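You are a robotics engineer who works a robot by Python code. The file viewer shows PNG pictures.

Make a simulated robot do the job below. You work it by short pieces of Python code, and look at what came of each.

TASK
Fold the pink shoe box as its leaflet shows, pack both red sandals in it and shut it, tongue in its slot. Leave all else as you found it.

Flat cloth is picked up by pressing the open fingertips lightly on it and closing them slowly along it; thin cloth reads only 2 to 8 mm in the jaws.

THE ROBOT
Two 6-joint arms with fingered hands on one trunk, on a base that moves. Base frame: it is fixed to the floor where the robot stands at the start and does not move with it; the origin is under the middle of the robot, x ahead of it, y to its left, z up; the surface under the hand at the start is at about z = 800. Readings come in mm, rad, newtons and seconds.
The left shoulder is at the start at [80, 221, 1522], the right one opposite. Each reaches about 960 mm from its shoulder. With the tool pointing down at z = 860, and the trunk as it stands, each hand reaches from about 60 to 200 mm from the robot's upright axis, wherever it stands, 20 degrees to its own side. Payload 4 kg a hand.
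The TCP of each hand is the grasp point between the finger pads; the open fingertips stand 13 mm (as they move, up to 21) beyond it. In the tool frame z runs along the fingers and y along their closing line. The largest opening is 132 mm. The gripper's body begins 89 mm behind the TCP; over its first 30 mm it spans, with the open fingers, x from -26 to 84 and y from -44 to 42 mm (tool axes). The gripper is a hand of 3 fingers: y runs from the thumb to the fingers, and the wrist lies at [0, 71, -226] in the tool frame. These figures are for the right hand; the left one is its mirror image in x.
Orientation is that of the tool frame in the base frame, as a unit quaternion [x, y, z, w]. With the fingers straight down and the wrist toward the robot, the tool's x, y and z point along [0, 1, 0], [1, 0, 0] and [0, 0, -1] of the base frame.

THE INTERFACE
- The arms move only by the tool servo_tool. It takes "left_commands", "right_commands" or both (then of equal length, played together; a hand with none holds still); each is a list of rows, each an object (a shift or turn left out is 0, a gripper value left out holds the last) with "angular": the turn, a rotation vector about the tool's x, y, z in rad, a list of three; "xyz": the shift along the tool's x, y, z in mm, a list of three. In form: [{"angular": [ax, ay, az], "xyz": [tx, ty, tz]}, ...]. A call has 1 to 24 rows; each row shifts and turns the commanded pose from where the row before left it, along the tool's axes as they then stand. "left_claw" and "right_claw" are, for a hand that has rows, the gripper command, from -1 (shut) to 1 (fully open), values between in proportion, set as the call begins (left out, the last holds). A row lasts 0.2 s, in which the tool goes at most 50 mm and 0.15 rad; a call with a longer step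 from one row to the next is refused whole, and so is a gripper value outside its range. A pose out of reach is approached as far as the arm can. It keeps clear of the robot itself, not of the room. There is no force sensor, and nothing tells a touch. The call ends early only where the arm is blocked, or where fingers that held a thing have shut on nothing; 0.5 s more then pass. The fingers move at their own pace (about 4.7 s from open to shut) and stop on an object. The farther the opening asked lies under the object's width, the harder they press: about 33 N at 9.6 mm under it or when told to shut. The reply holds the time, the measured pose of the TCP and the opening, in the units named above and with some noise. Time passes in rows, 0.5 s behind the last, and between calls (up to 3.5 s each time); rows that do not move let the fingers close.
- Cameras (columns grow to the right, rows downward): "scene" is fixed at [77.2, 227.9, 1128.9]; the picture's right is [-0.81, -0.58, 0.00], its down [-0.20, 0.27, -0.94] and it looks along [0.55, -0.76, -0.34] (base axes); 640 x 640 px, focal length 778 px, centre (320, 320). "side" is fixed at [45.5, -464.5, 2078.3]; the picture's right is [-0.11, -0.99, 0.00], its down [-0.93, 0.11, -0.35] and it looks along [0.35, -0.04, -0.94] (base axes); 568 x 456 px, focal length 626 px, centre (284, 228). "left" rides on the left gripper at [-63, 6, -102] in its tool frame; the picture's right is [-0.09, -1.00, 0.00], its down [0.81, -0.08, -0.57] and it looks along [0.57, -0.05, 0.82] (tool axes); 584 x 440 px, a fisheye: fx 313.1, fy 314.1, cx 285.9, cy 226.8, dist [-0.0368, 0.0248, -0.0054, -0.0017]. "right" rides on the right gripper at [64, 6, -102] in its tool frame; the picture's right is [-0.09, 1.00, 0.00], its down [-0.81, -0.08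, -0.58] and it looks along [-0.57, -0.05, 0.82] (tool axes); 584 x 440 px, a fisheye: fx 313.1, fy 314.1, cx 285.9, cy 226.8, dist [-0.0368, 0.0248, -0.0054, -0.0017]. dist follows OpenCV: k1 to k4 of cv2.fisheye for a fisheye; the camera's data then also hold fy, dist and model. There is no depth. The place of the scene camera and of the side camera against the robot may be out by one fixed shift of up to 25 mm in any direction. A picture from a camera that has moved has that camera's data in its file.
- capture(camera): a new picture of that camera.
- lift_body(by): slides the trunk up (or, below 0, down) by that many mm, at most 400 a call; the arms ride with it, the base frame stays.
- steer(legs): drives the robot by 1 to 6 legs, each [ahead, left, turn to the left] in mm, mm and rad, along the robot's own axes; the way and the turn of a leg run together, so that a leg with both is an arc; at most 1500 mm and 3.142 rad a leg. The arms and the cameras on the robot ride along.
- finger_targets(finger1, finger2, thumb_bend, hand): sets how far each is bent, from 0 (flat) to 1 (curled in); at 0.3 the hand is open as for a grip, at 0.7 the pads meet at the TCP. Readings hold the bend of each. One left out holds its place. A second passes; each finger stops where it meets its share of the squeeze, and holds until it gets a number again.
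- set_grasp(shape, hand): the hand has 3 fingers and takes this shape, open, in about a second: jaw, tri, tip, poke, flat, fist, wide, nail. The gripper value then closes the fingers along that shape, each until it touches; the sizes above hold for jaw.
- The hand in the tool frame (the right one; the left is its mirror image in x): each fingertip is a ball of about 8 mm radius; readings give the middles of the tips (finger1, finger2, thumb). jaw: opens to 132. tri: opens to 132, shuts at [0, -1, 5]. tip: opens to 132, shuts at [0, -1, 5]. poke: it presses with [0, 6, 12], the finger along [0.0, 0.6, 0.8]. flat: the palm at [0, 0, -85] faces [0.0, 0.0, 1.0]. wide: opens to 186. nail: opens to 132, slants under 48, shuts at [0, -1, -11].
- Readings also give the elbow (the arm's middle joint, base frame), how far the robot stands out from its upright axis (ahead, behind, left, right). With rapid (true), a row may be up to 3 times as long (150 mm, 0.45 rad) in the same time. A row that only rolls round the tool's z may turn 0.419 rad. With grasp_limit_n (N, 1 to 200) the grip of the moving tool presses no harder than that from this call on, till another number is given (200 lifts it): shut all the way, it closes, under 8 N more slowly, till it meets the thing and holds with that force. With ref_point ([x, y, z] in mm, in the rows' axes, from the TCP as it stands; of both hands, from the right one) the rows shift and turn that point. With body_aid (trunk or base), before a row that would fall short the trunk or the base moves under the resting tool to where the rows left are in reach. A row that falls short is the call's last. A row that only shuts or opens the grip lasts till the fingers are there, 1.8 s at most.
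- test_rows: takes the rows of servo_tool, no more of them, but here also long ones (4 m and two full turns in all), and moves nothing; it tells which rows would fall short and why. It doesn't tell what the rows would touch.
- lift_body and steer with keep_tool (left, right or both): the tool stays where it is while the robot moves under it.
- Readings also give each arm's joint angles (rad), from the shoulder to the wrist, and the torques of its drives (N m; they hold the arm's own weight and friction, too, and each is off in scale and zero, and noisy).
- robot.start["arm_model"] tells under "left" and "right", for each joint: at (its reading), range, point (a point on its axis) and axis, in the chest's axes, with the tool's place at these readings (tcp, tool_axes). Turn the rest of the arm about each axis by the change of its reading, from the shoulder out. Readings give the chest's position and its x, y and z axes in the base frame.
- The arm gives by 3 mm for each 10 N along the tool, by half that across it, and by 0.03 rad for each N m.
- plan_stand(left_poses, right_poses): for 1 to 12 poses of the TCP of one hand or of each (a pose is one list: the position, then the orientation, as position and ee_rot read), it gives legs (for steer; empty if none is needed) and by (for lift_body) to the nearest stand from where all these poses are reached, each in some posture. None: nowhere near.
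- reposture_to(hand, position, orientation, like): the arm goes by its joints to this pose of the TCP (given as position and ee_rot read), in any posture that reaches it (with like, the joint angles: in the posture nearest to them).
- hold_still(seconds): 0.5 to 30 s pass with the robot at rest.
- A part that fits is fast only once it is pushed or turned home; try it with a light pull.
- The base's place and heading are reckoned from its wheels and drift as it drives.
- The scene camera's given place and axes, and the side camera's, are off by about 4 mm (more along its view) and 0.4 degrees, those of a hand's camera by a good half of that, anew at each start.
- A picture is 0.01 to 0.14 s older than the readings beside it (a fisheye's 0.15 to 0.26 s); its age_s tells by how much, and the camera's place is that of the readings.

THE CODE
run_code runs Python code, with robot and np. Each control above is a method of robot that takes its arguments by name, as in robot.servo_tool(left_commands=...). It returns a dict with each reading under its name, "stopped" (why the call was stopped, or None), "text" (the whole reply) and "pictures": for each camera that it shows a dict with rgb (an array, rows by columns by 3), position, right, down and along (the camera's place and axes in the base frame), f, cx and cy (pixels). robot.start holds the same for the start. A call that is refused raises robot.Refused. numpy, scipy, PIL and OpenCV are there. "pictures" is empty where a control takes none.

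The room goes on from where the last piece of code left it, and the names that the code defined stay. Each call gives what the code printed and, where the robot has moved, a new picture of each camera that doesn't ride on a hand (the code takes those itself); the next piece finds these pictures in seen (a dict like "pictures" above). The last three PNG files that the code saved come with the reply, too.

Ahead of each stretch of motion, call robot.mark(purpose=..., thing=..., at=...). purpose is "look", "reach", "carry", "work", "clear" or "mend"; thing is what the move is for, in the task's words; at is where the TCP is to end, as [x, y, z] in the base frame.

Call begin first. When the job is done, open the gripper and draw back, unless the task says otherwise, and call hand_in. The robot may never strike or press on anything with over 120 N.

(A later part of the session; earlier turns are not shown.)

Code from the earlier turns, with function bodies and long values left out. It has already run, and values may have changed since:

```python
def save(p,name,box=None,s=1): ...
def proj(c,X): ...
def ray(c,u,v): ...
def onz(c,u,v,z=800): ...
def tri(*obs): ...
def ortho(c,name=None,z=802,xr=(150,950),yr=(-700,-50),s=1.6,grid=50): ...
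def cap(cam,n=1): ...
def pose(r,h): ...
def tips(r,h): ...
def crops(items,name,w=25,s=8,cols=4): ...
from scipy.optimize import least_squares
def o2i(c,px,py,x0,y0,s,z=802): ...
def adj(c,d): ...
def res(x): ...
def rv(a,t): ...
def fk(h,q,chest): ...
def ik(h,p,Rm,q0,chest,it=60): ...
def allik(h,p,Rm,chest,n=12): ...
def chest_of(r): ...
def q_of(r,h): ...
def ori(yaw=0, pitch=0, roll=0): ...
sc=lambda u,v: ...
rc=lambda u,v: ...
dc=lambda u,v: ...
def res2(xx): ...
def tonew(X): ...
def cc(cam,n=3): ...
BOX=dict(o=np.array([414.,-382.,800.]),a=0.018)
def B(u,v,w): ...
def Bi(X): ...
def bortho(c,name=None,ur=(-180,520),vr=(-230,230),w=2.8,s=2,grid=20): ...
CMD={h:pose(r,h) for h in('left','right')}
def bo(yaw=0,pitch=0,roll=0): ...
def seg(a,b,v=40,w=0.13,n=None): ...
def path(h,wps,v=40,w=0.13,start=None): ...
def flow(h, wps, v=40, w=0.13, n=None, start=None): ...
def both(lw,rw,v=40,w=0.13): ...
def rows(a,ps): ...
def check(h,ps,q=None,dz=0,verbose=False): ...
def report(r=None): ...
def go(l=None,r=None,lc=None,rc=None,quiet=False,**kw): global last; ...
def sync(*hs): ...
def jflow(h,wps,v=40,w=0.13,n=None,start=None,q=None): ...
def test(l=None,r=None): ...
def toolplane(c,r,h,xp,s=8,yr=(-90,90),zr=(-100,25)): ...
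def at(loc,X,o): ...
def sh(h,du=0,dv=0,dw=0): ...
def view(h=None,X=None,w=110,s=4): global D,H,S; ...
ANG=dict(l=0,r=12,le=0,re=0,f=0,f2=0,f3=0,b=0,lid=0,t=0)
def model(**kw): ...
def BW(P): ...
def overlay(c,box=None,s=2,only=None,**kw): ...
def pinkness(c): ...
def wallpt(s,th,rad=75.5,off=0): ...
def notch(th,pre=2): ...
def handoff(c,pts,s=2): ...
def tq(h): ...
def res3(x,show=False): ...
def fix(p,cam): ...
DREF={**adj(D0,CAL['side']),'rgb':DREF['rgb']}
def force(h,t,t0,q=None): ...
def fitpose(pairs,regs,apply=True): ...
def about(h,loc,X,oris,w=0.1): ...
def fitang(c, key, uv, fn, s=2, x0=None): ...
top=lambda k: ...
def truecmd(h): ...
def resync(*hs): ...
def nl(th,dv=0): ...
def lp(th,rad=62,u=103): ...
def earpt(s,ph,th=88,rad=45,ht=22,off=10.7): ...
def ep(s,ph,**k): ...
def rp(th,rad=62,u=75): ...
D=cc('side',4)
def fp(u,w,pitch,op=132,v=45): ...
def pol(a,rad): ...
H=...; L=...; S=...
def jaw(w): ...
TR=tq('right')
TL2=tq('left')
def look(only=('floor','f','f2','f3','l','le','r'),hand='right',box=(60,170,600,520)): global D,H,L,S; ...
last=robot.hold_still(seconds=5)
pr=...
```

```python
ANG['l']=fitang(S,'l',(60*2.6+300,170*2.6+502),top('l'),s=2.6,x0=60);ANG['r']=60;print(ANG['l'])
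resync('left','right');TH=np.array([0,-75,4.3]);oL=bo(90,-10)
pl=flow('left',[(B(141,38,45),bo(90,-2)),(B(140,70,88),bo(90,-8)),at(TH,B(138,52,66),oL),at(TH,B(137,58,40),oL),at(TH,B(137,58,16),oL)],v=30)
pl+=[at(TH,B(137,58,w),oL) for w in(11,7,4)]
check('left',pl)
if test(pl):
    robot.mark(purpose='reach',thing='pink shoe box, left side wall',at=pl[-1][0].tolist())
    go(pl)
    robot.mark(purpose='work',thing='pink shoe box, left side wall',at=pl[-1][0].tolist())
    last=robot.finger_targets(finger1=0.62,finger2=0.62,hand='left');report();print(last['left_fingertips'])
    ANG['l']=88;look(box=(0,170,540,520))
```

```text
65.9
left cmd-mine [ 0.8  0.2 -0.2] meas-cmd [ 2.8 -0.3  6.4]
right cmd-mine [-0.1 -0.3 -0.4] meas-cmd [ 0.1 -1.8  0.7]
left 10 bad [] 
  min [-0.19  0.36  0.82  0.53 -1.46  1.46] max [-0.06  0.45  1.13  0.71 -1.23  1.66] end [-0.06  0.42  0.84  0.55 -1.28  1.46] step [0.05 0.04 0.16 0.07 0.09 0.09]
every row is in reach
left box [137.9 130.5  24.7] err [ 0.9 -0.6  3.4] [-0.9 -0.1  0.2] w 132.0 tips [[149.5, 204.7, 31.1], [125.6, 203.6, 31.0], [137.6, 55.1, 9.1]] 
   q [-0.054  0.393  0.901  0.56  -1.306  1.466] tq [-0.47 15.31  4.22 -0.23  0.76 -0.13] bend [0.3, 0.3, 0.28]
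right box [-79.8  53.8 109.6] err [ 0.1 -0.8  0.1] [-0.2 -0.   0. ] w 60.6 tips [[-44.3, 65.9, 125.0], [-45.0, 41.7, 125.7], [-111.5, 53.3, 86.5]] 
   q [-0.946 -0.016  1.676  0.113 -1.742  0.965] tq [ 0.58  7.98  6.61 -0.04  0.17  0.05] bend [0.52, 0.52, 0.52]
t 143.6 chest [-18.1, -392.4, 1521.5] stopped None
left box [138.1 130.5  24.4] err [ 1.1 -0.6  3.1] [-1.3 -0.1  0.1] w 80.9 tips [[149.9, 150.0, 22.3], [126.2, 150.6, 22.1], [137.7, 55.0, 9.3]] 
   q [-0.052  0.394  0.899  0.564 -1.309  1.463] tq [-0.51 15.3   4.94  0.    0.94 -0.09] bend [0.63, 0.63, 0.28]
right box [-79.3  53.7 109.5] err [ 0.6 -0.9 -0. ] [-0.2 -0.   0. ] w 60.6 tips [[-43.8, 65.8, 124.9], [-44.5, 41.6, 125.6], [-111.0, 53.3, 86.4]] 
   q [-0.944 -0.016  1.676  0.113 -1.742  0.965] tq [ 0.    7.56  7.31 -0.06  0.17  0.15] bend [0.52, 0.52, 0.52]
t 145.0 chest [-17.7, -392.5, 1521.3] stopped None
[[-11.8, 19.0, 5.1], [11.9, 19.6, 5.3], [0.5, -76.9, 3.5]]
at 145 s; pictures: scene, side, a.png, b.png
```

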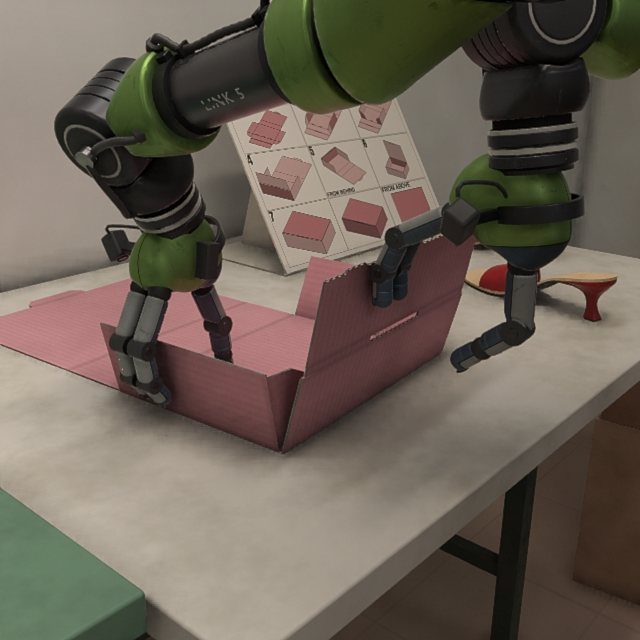

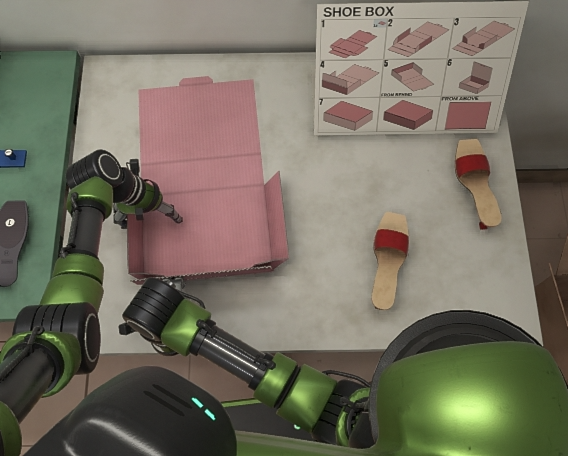

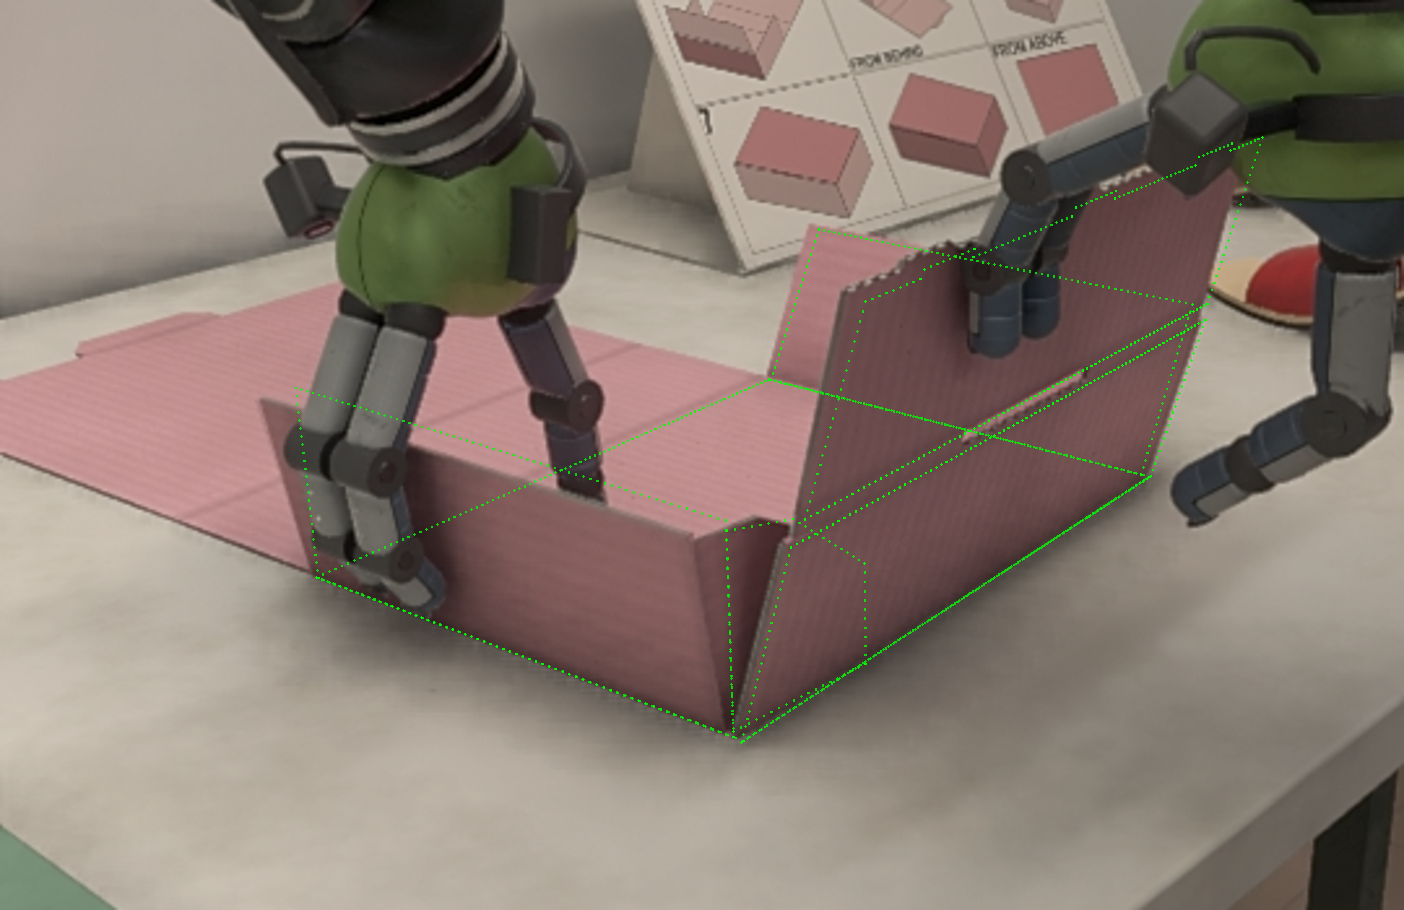

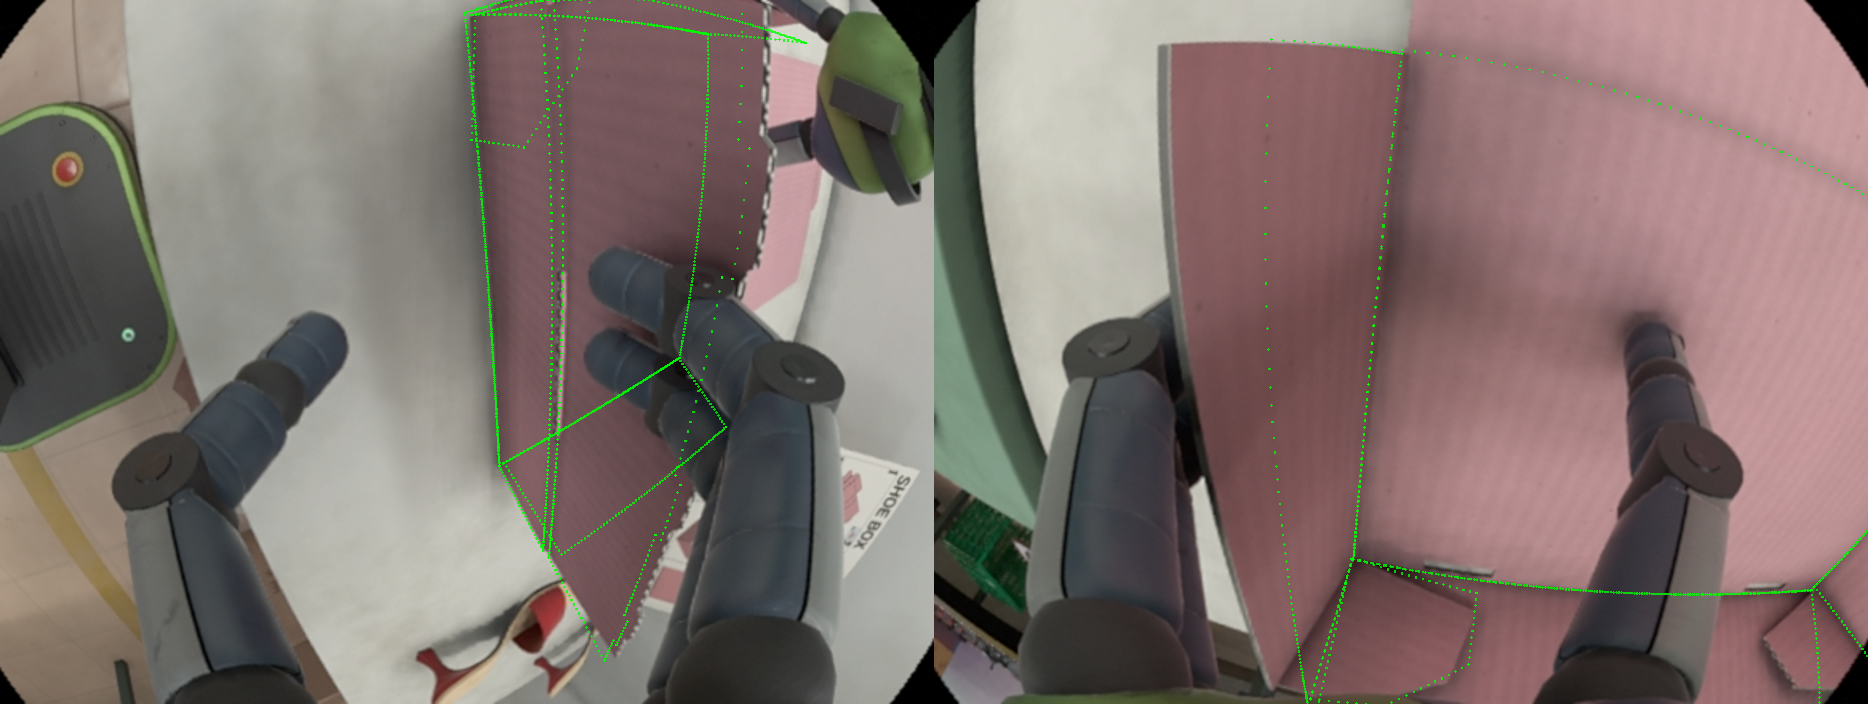

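```python
last=robot.finger_targets(finger1=0.67,finger2=0.67,hand='left');print(last['left_fingertips'])
go([sh('left',0,0,-2)],[fp(u,w,p,60,v=50) for u,w,p in((-34,128,-31),(-22,130,-30))])
ANG.update(l=90,f=85);look(box=(0,170,540,520));crops([(S,B(0,137,45)),(D,B(0,137,45))],'c.png',w=55,s=8,cols=2)
```

```text
[[-12.6, 9.7, 4.9], [12.6, 9.8, 4.3], [0.1, -77.6, 2.8]]
left box [138.4 130.4  23.5] err [ 1.4 -0.7  4.2] [-1.4 -0.1  0.1] w 76.4 tips [[149.9, 144.5, 19.6], [126.4, 145.3, 19.6], [138.4, 54.1, 9.1]] 
   q [-0.051  0.396  0.894  0.569 -1.304  1.457] tq [-0.7  14.27  3.75 -0.59  0.73  0.13] bend [0.66, 0.66, 0.27]
right box [-56.7  49.4 114.7] err [ 0.6 -0.6 -0.5] [0.2 0.1 0.1] w 60.3 tips [[-20.7, 61.4, 128.9], [-21.4, 37.2, 129.5], [-89.2, 49.0, 92.8]] 
   q [-0.873  0.021  1.658  0.14  -1.785  0.901] tq [0.58 8.99 6.64 0.03 0.17 0.05] bend [0.52, 0.52, 0.52]
t 147.3 chest [-18.9, -392.6, 1522.0] stopped None
at 147 s; pictures: scene, side, a.png, b.png, c.png
```

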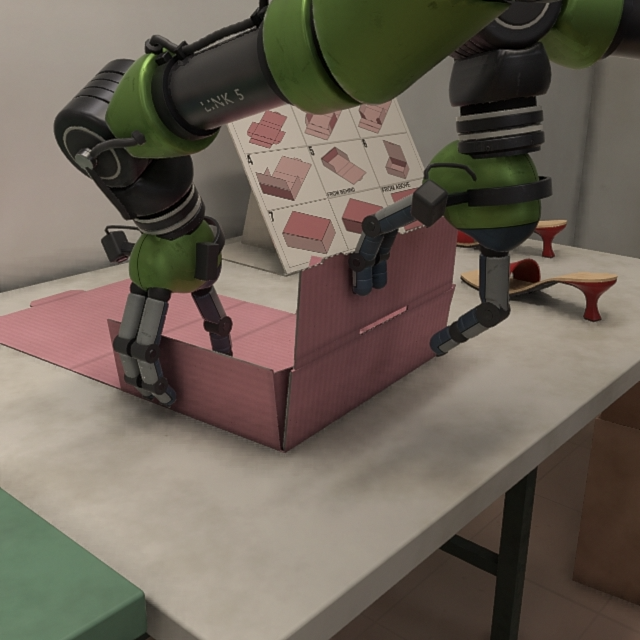

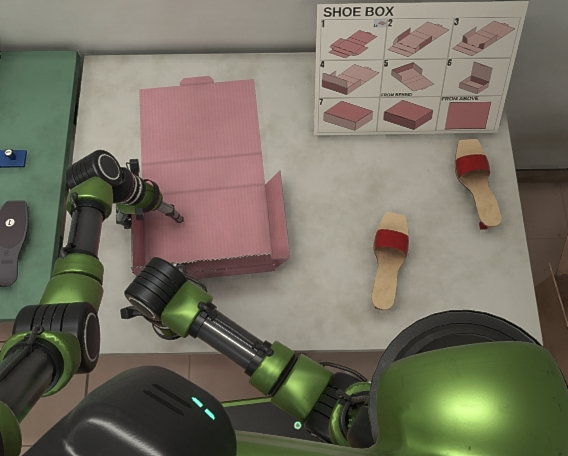

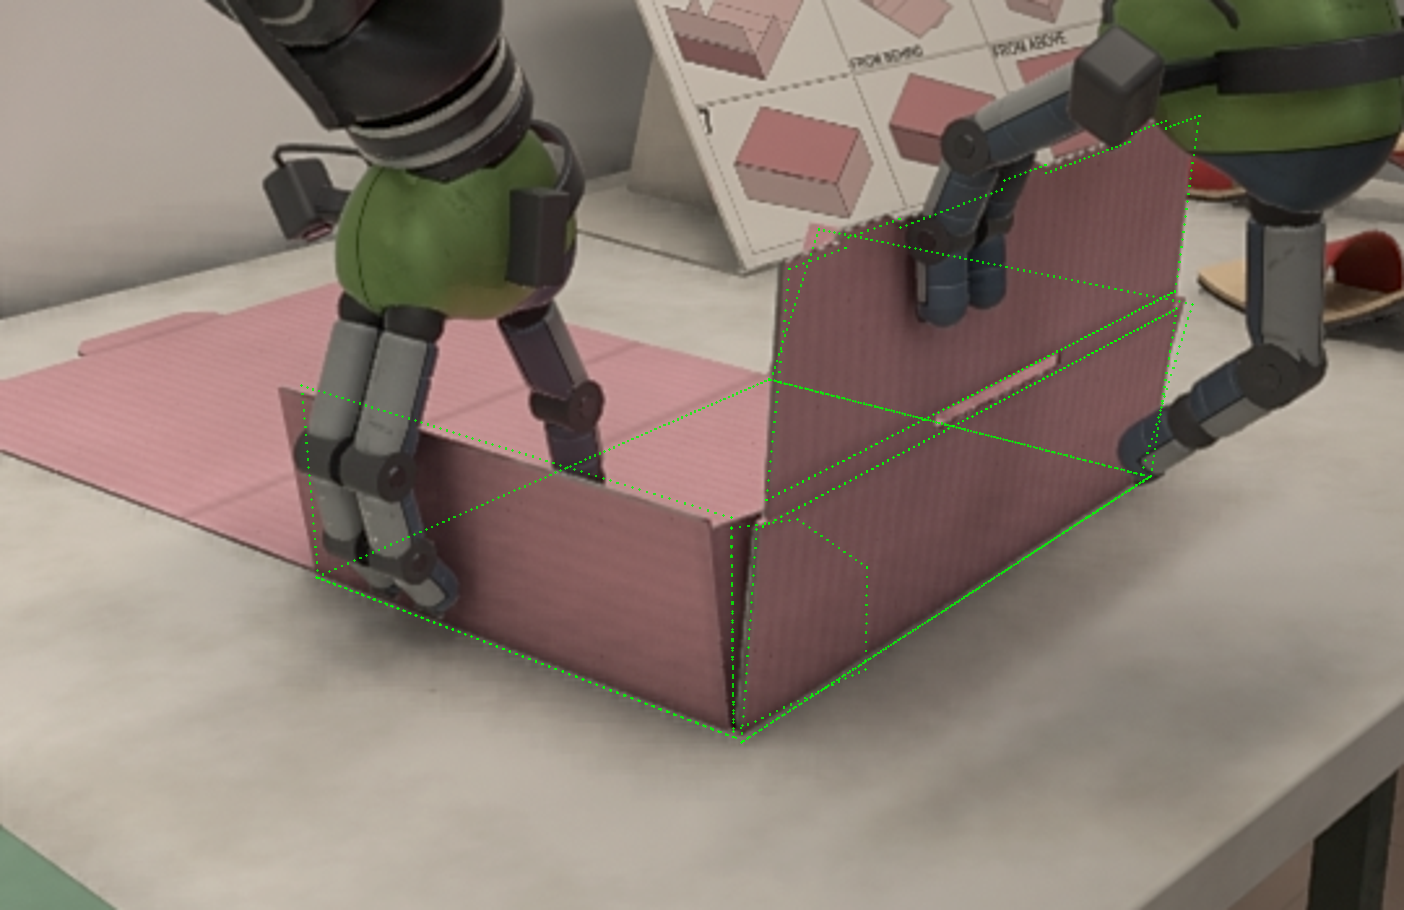

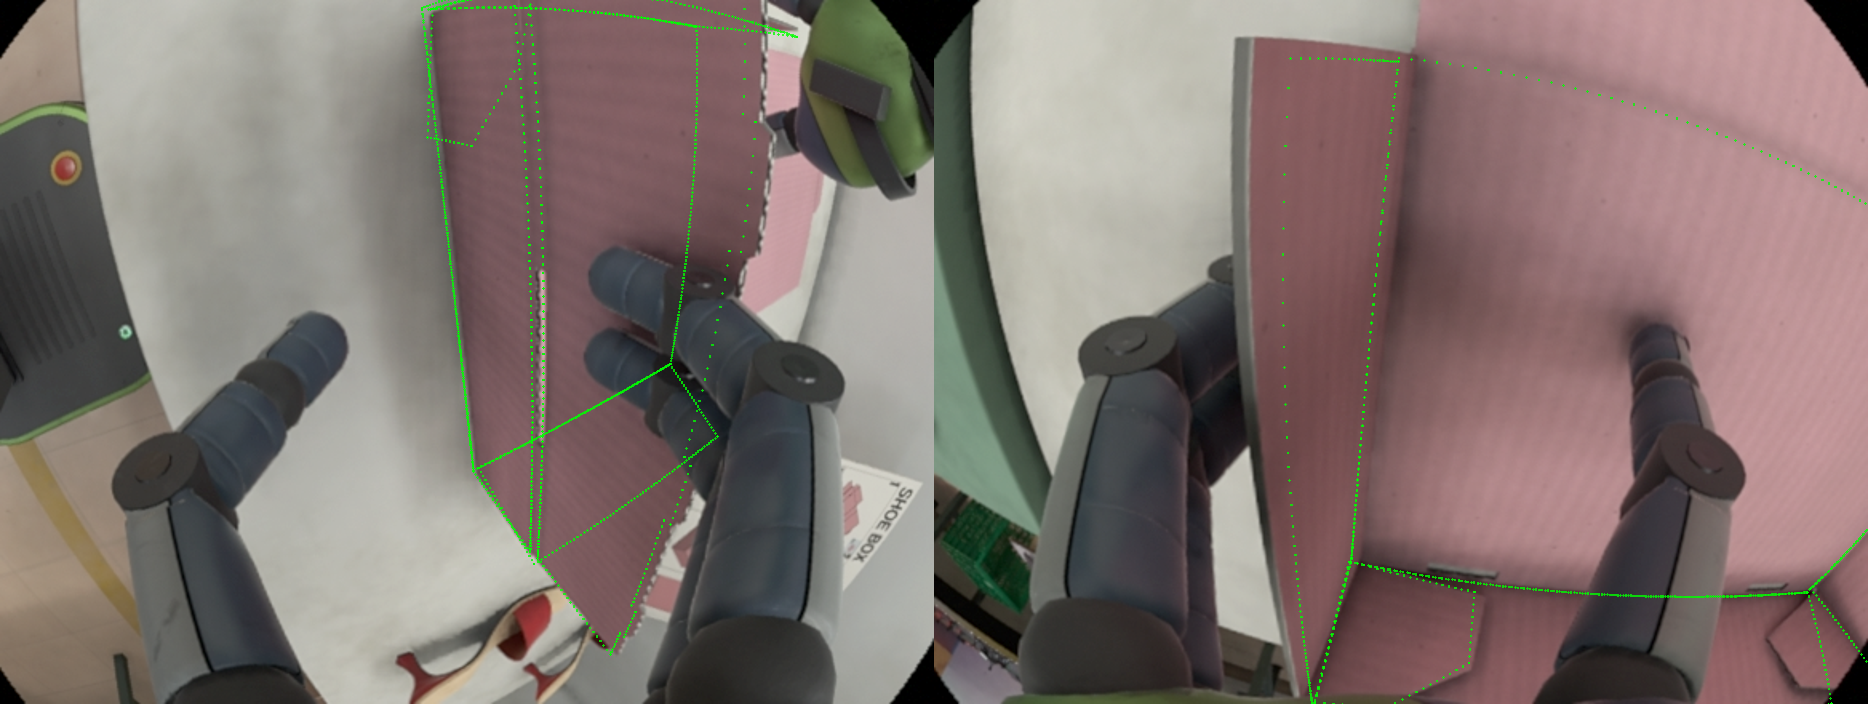

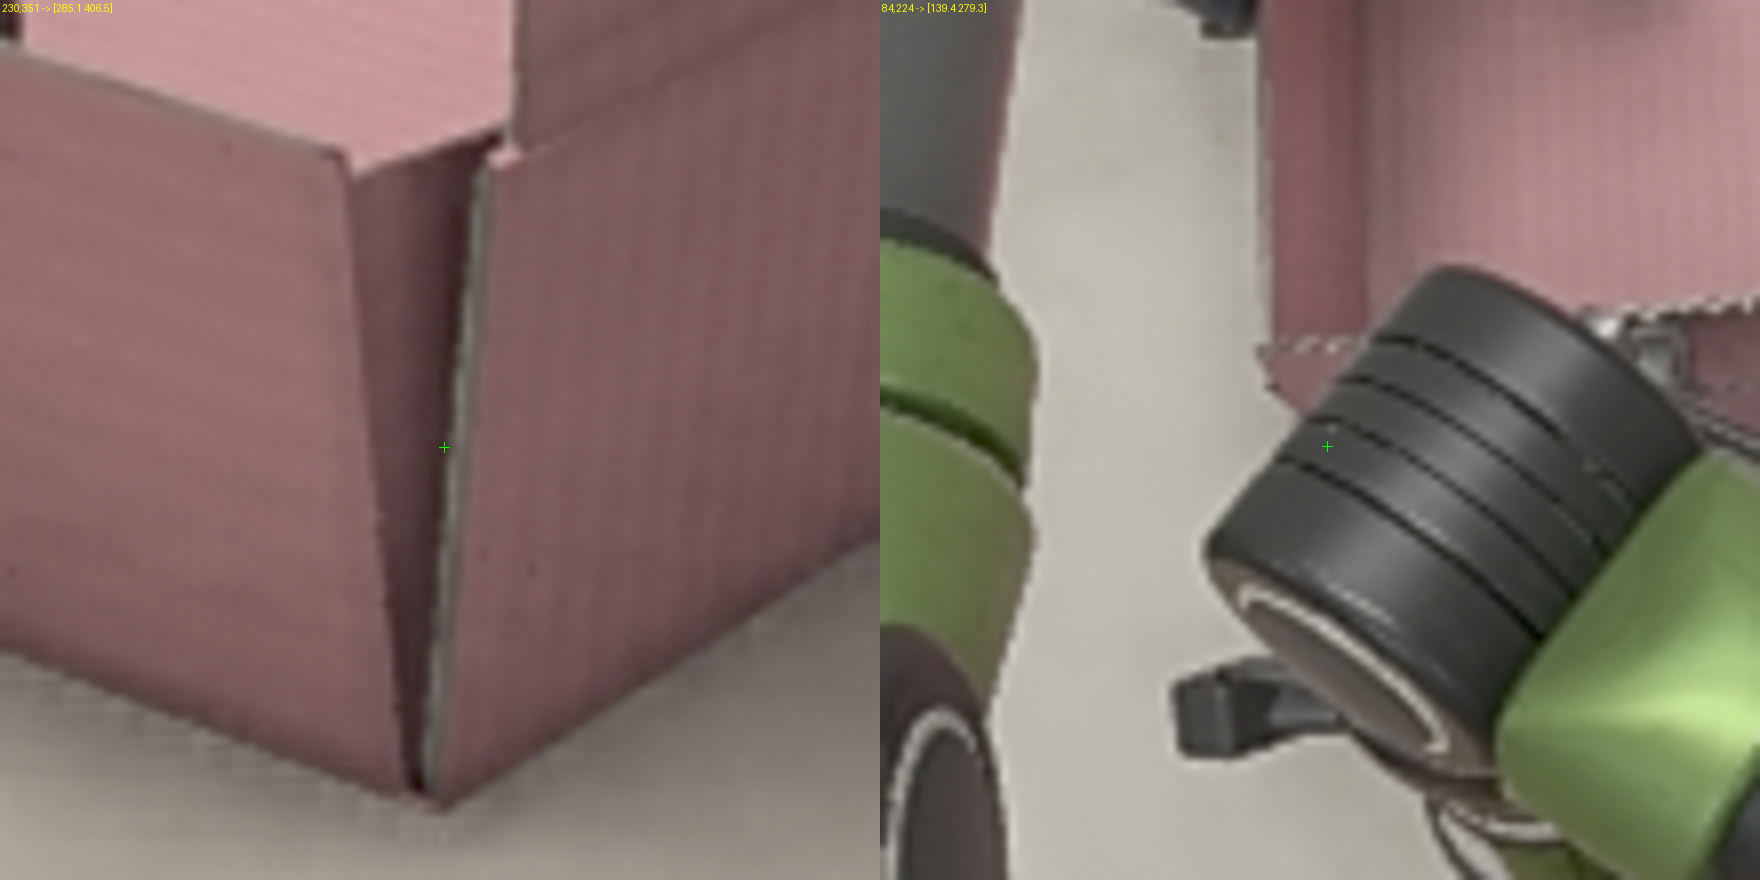

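```python
THn=np.array(last['left_fingertips'][2]);piv=CMD['left'][0]+CMD['left'][1].apply(THn)
go(about('left',THn,piv,[bo(90,-18)],w=.04),path('right',[fp(-22,130,-30,60,v=18)],v=8))
fitpose([(cc('side',4),DREF)],[((440,510),(-150,150)),((290,440),(-150,-120)),((290,440),(120,150))])
look(box=(0,170,540,520));crops([(S,B(0,137,45)),(D,B(0,137,45))],'c.png',w=55,s=8,cols=2)
```

```text
left box [137.5 128.1  34.8] err [ 0.5 -0.   5.1] [-1.8 -0.3 -0.1] w 76.5 tips [[149.0, 142.6, 32.8], [125.6, 142.5, 34.2], [137.4, 54.3, 10.4]] 
   q [-0.12   0.389  0.944  0.428 -1.306  1.574] tq [-0.77 13.65  4.11 -0.52  0.82  0.04] bend [0.66, 0.67, 0.27]
right box [-57.5  17.2 114.7] err [-0.2 -0.8 -0.5] [0.  0.1 0.1] w 60.3 tips [[-21.5, 29.2, 128.9], [-22.2, 5.0, 129.5], [-90.0, 16.8, 92.8]] 
   q [-0.819 -0.042  1.724  0.133 -1.799  0.845] tq [ 0.59  7.12  7.19 -0.11  0.16  0.16] bend [0.52, 0.52, 0.52]
t 149.7 chest [-18.7, -393.0, 1521.6] stopped None
pose [ 427.72 -375.96    1.43] moved [  8.02 -12.36   2.14] rms 0.038
at 150 s; pictures: scene, side, a.png, b.png, c.png
```

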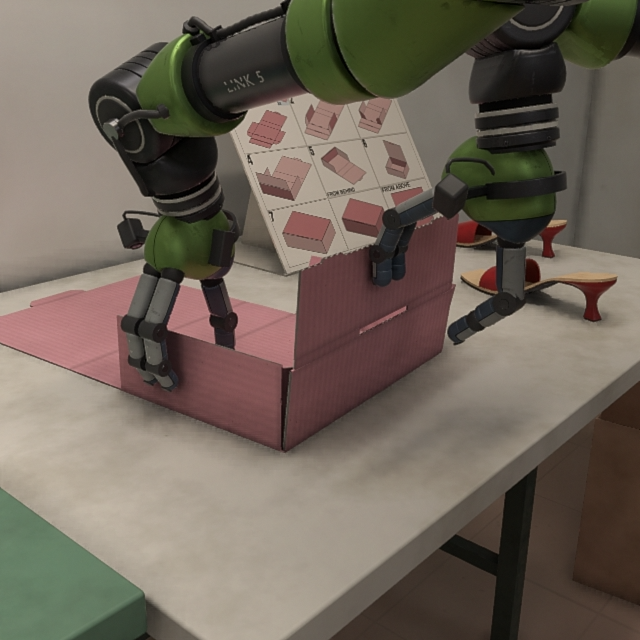

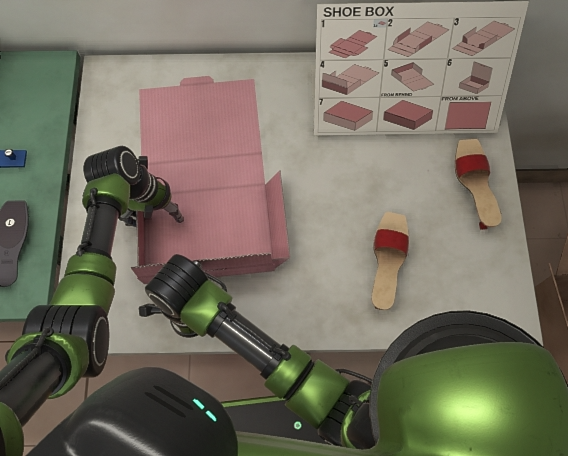

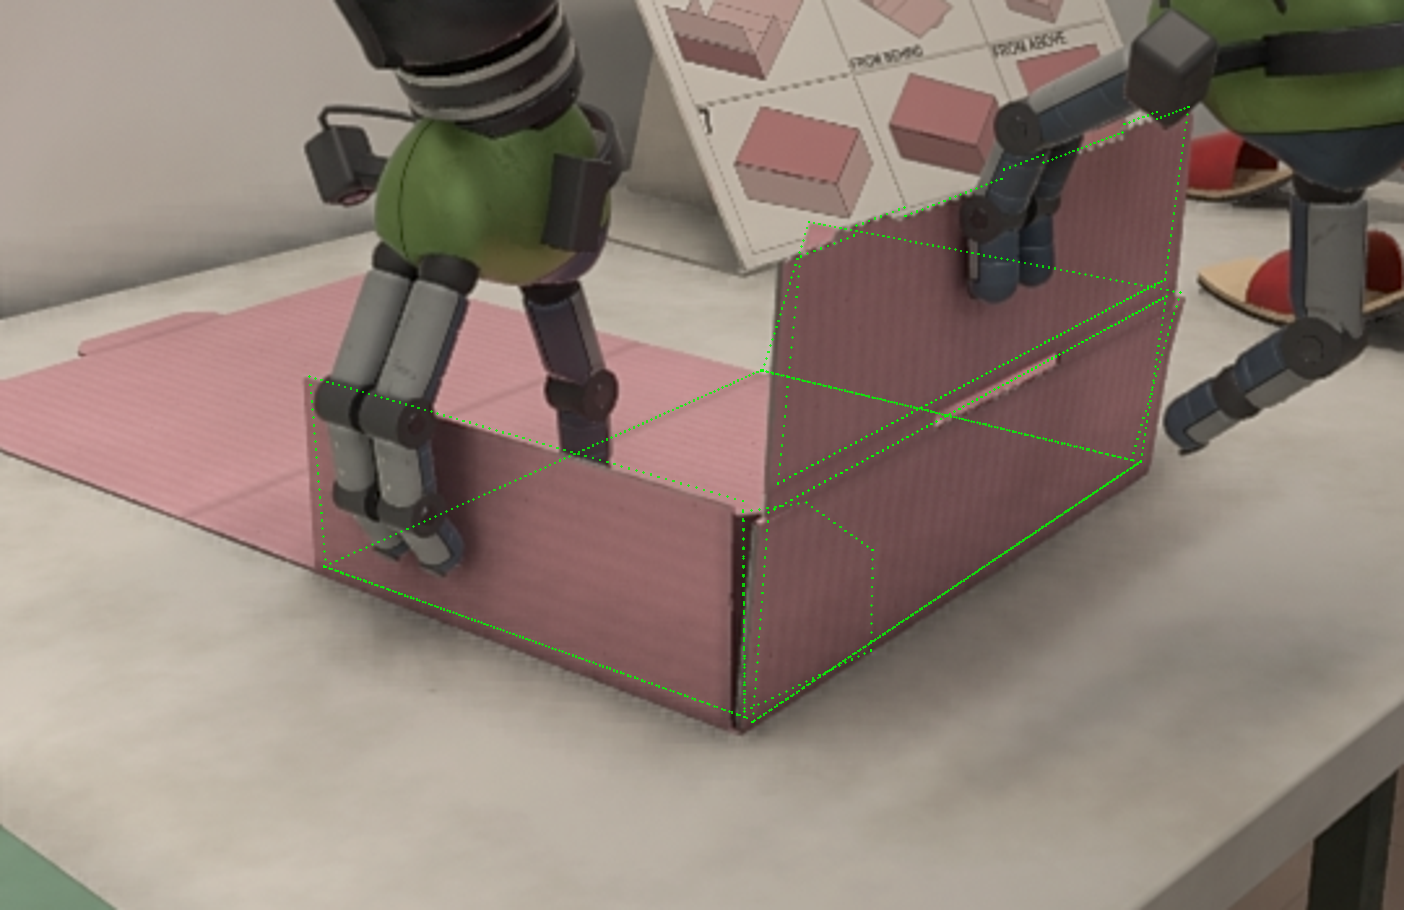

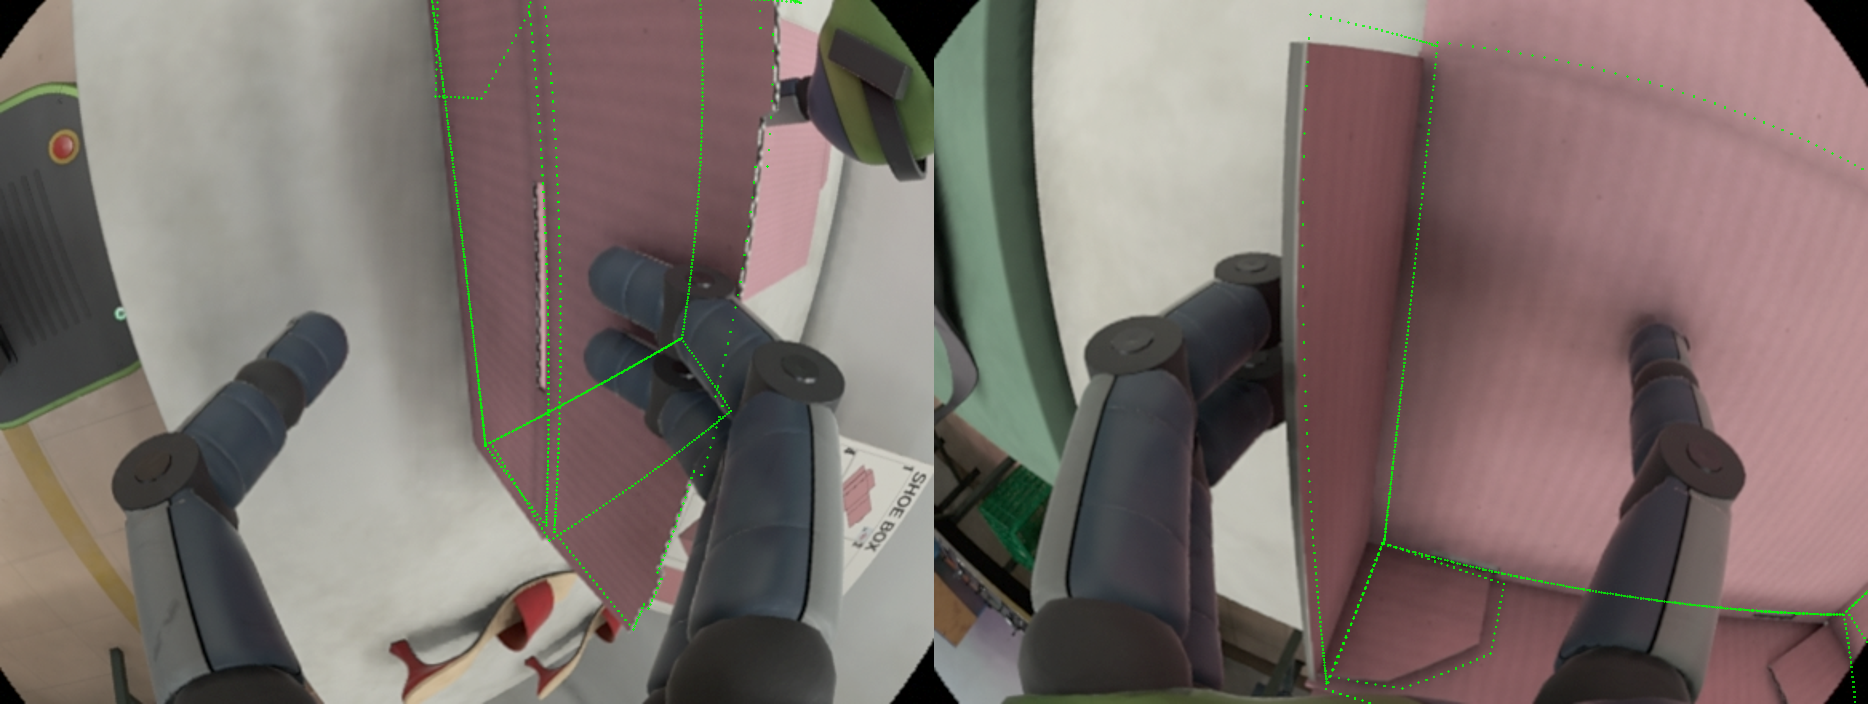

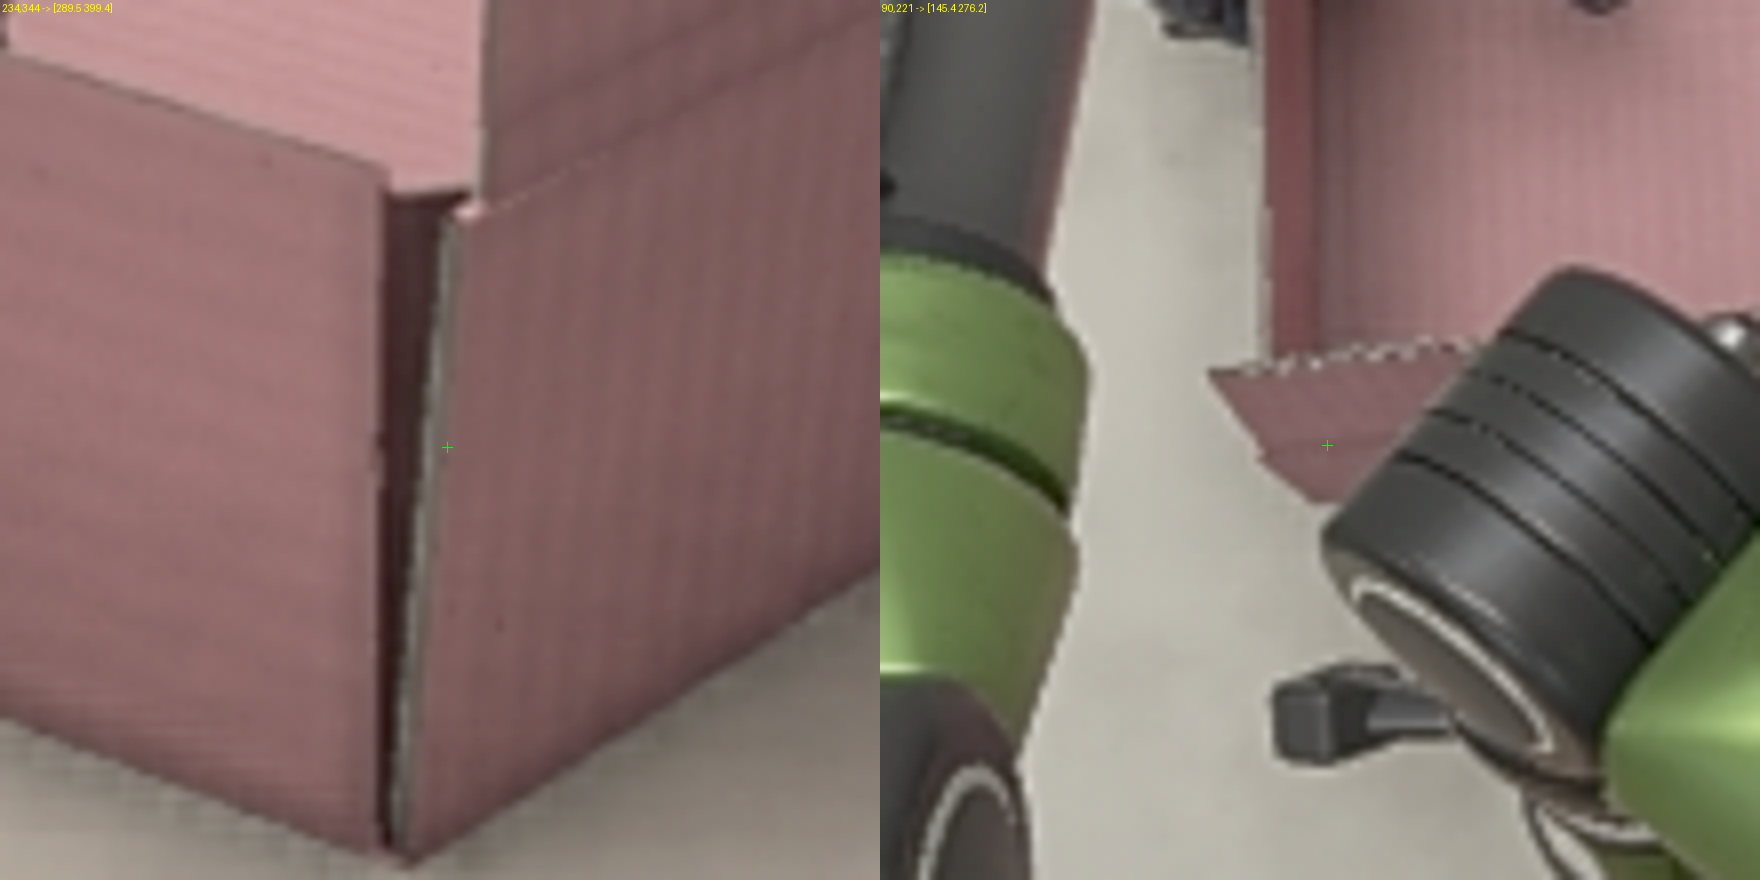

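```python
def fitpts(ob,keys=()):
    # ob: (camera, pixel, box point or function of model)
    def f(x):
        BOX['o']=np.array([x[0],x[1],800.]);BOX['a']=x[2]/100;ANG.update(zip(keys,x[3:]));Mo=model()
        return np.concatenate([proj(c,BW(X(Mo) if callable(X) else X))-uv for c,uv,X in ob])
    so=least_squares(f,np.r_[BOX['o'][:2],BOX['a']*100,[ANG[k] for k in keys]]);f(so.x);print(so.x.round(2),'res',so.fun.round(1))
def px(u,v,s=1,o=(0,0)): return np.array([u,v])/s-.5+o
fitpts([(S,px(740,734,2.6,(0,170)),(0,137,0)),(S,px(1147,472,2.6,(0,170)),(-2.7,-138.5,2.7)),(S,px(316,568,2.6,(0,170)),(200,139,2.7)),(L,px(1423-934,58,1.6),(200,136.5,2.7)),(S,px(82,356,2.6,(0,170)),(476.5,40,1.4))])
print(fitang(L,'l',(1300-934,200),top('l'),s=1.6,x0=90))
TR=tq('right');TL2=tq('left');resync('right')
robot.mark(purpose='work',thing='pink shoe box, inner front wall',at=fp(59,94,-19,60,v=12)[0].tolist())
go(r=[fp(u,w,p,60,v=15) for u,w,p in((-12,133,-29),(-2,136,-28),(7,137,-28),(15,136,-27),(23,133,-26))])
print(force('right',tq('right'),TR),force('left',tq('left'),TL2))
ANG.update(f=92,f2=18,f3=14);look(box=(0,170,540,520));crops([(S,B(0,137,45)),(D,B(0,137,45))],'c.png',w=55,s=8,cols=2)
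```

```text
[ 423.78 -369.58    0.41] res [ 3.4  0.3  1.9 -1.9  0.4  1.3 -1.6 -3.   2.   1.4]
93.1
right cmd-mine [0.1 0.2 0.5] meas-cmd [-0.3 -1.  -0.9]
left box [135.9 131.2  34.5] err [ 1.5 -1.3  4.8] [-1.7 -0.3  0.2] w 75.9 tips [[148.8, 144.8, 33.1], [124.1, 144.2, 32.2], [135.8, 56.1, 9.6]] 
   q [-0.12   0.389  0.944  0.426 -1.3    1.58 ] tq [-1.09 12.64  3.14 -0.46  0.08  0.17] bend [0.67, 0.67, 0.26]
right box [-13.7  13.2 122.8] err [-0.5 -1.8  2.1] [-0.2 -0.2  0.3] w 58.1 tips [[21.2, 25.5, 134.5], [19.8, 1.2, 133.1], [-47.6, 12.6, 103.0]] 
   q [-0.688  0.065  1.634  0.155 -1.887  0.712] tq [ 0.98 10.98  7.47 -0.52  1.08  0.  ] bend [0.53, 0.53, 0.52]
t 151.4 chest [-18.9, -393.1, 1521.5] stopped None
[-4.9 -2.   0.7] [ 3.   0.1 -1.2]
at 151 s; pictures: scene, side, a.png, b.png, c.png
```

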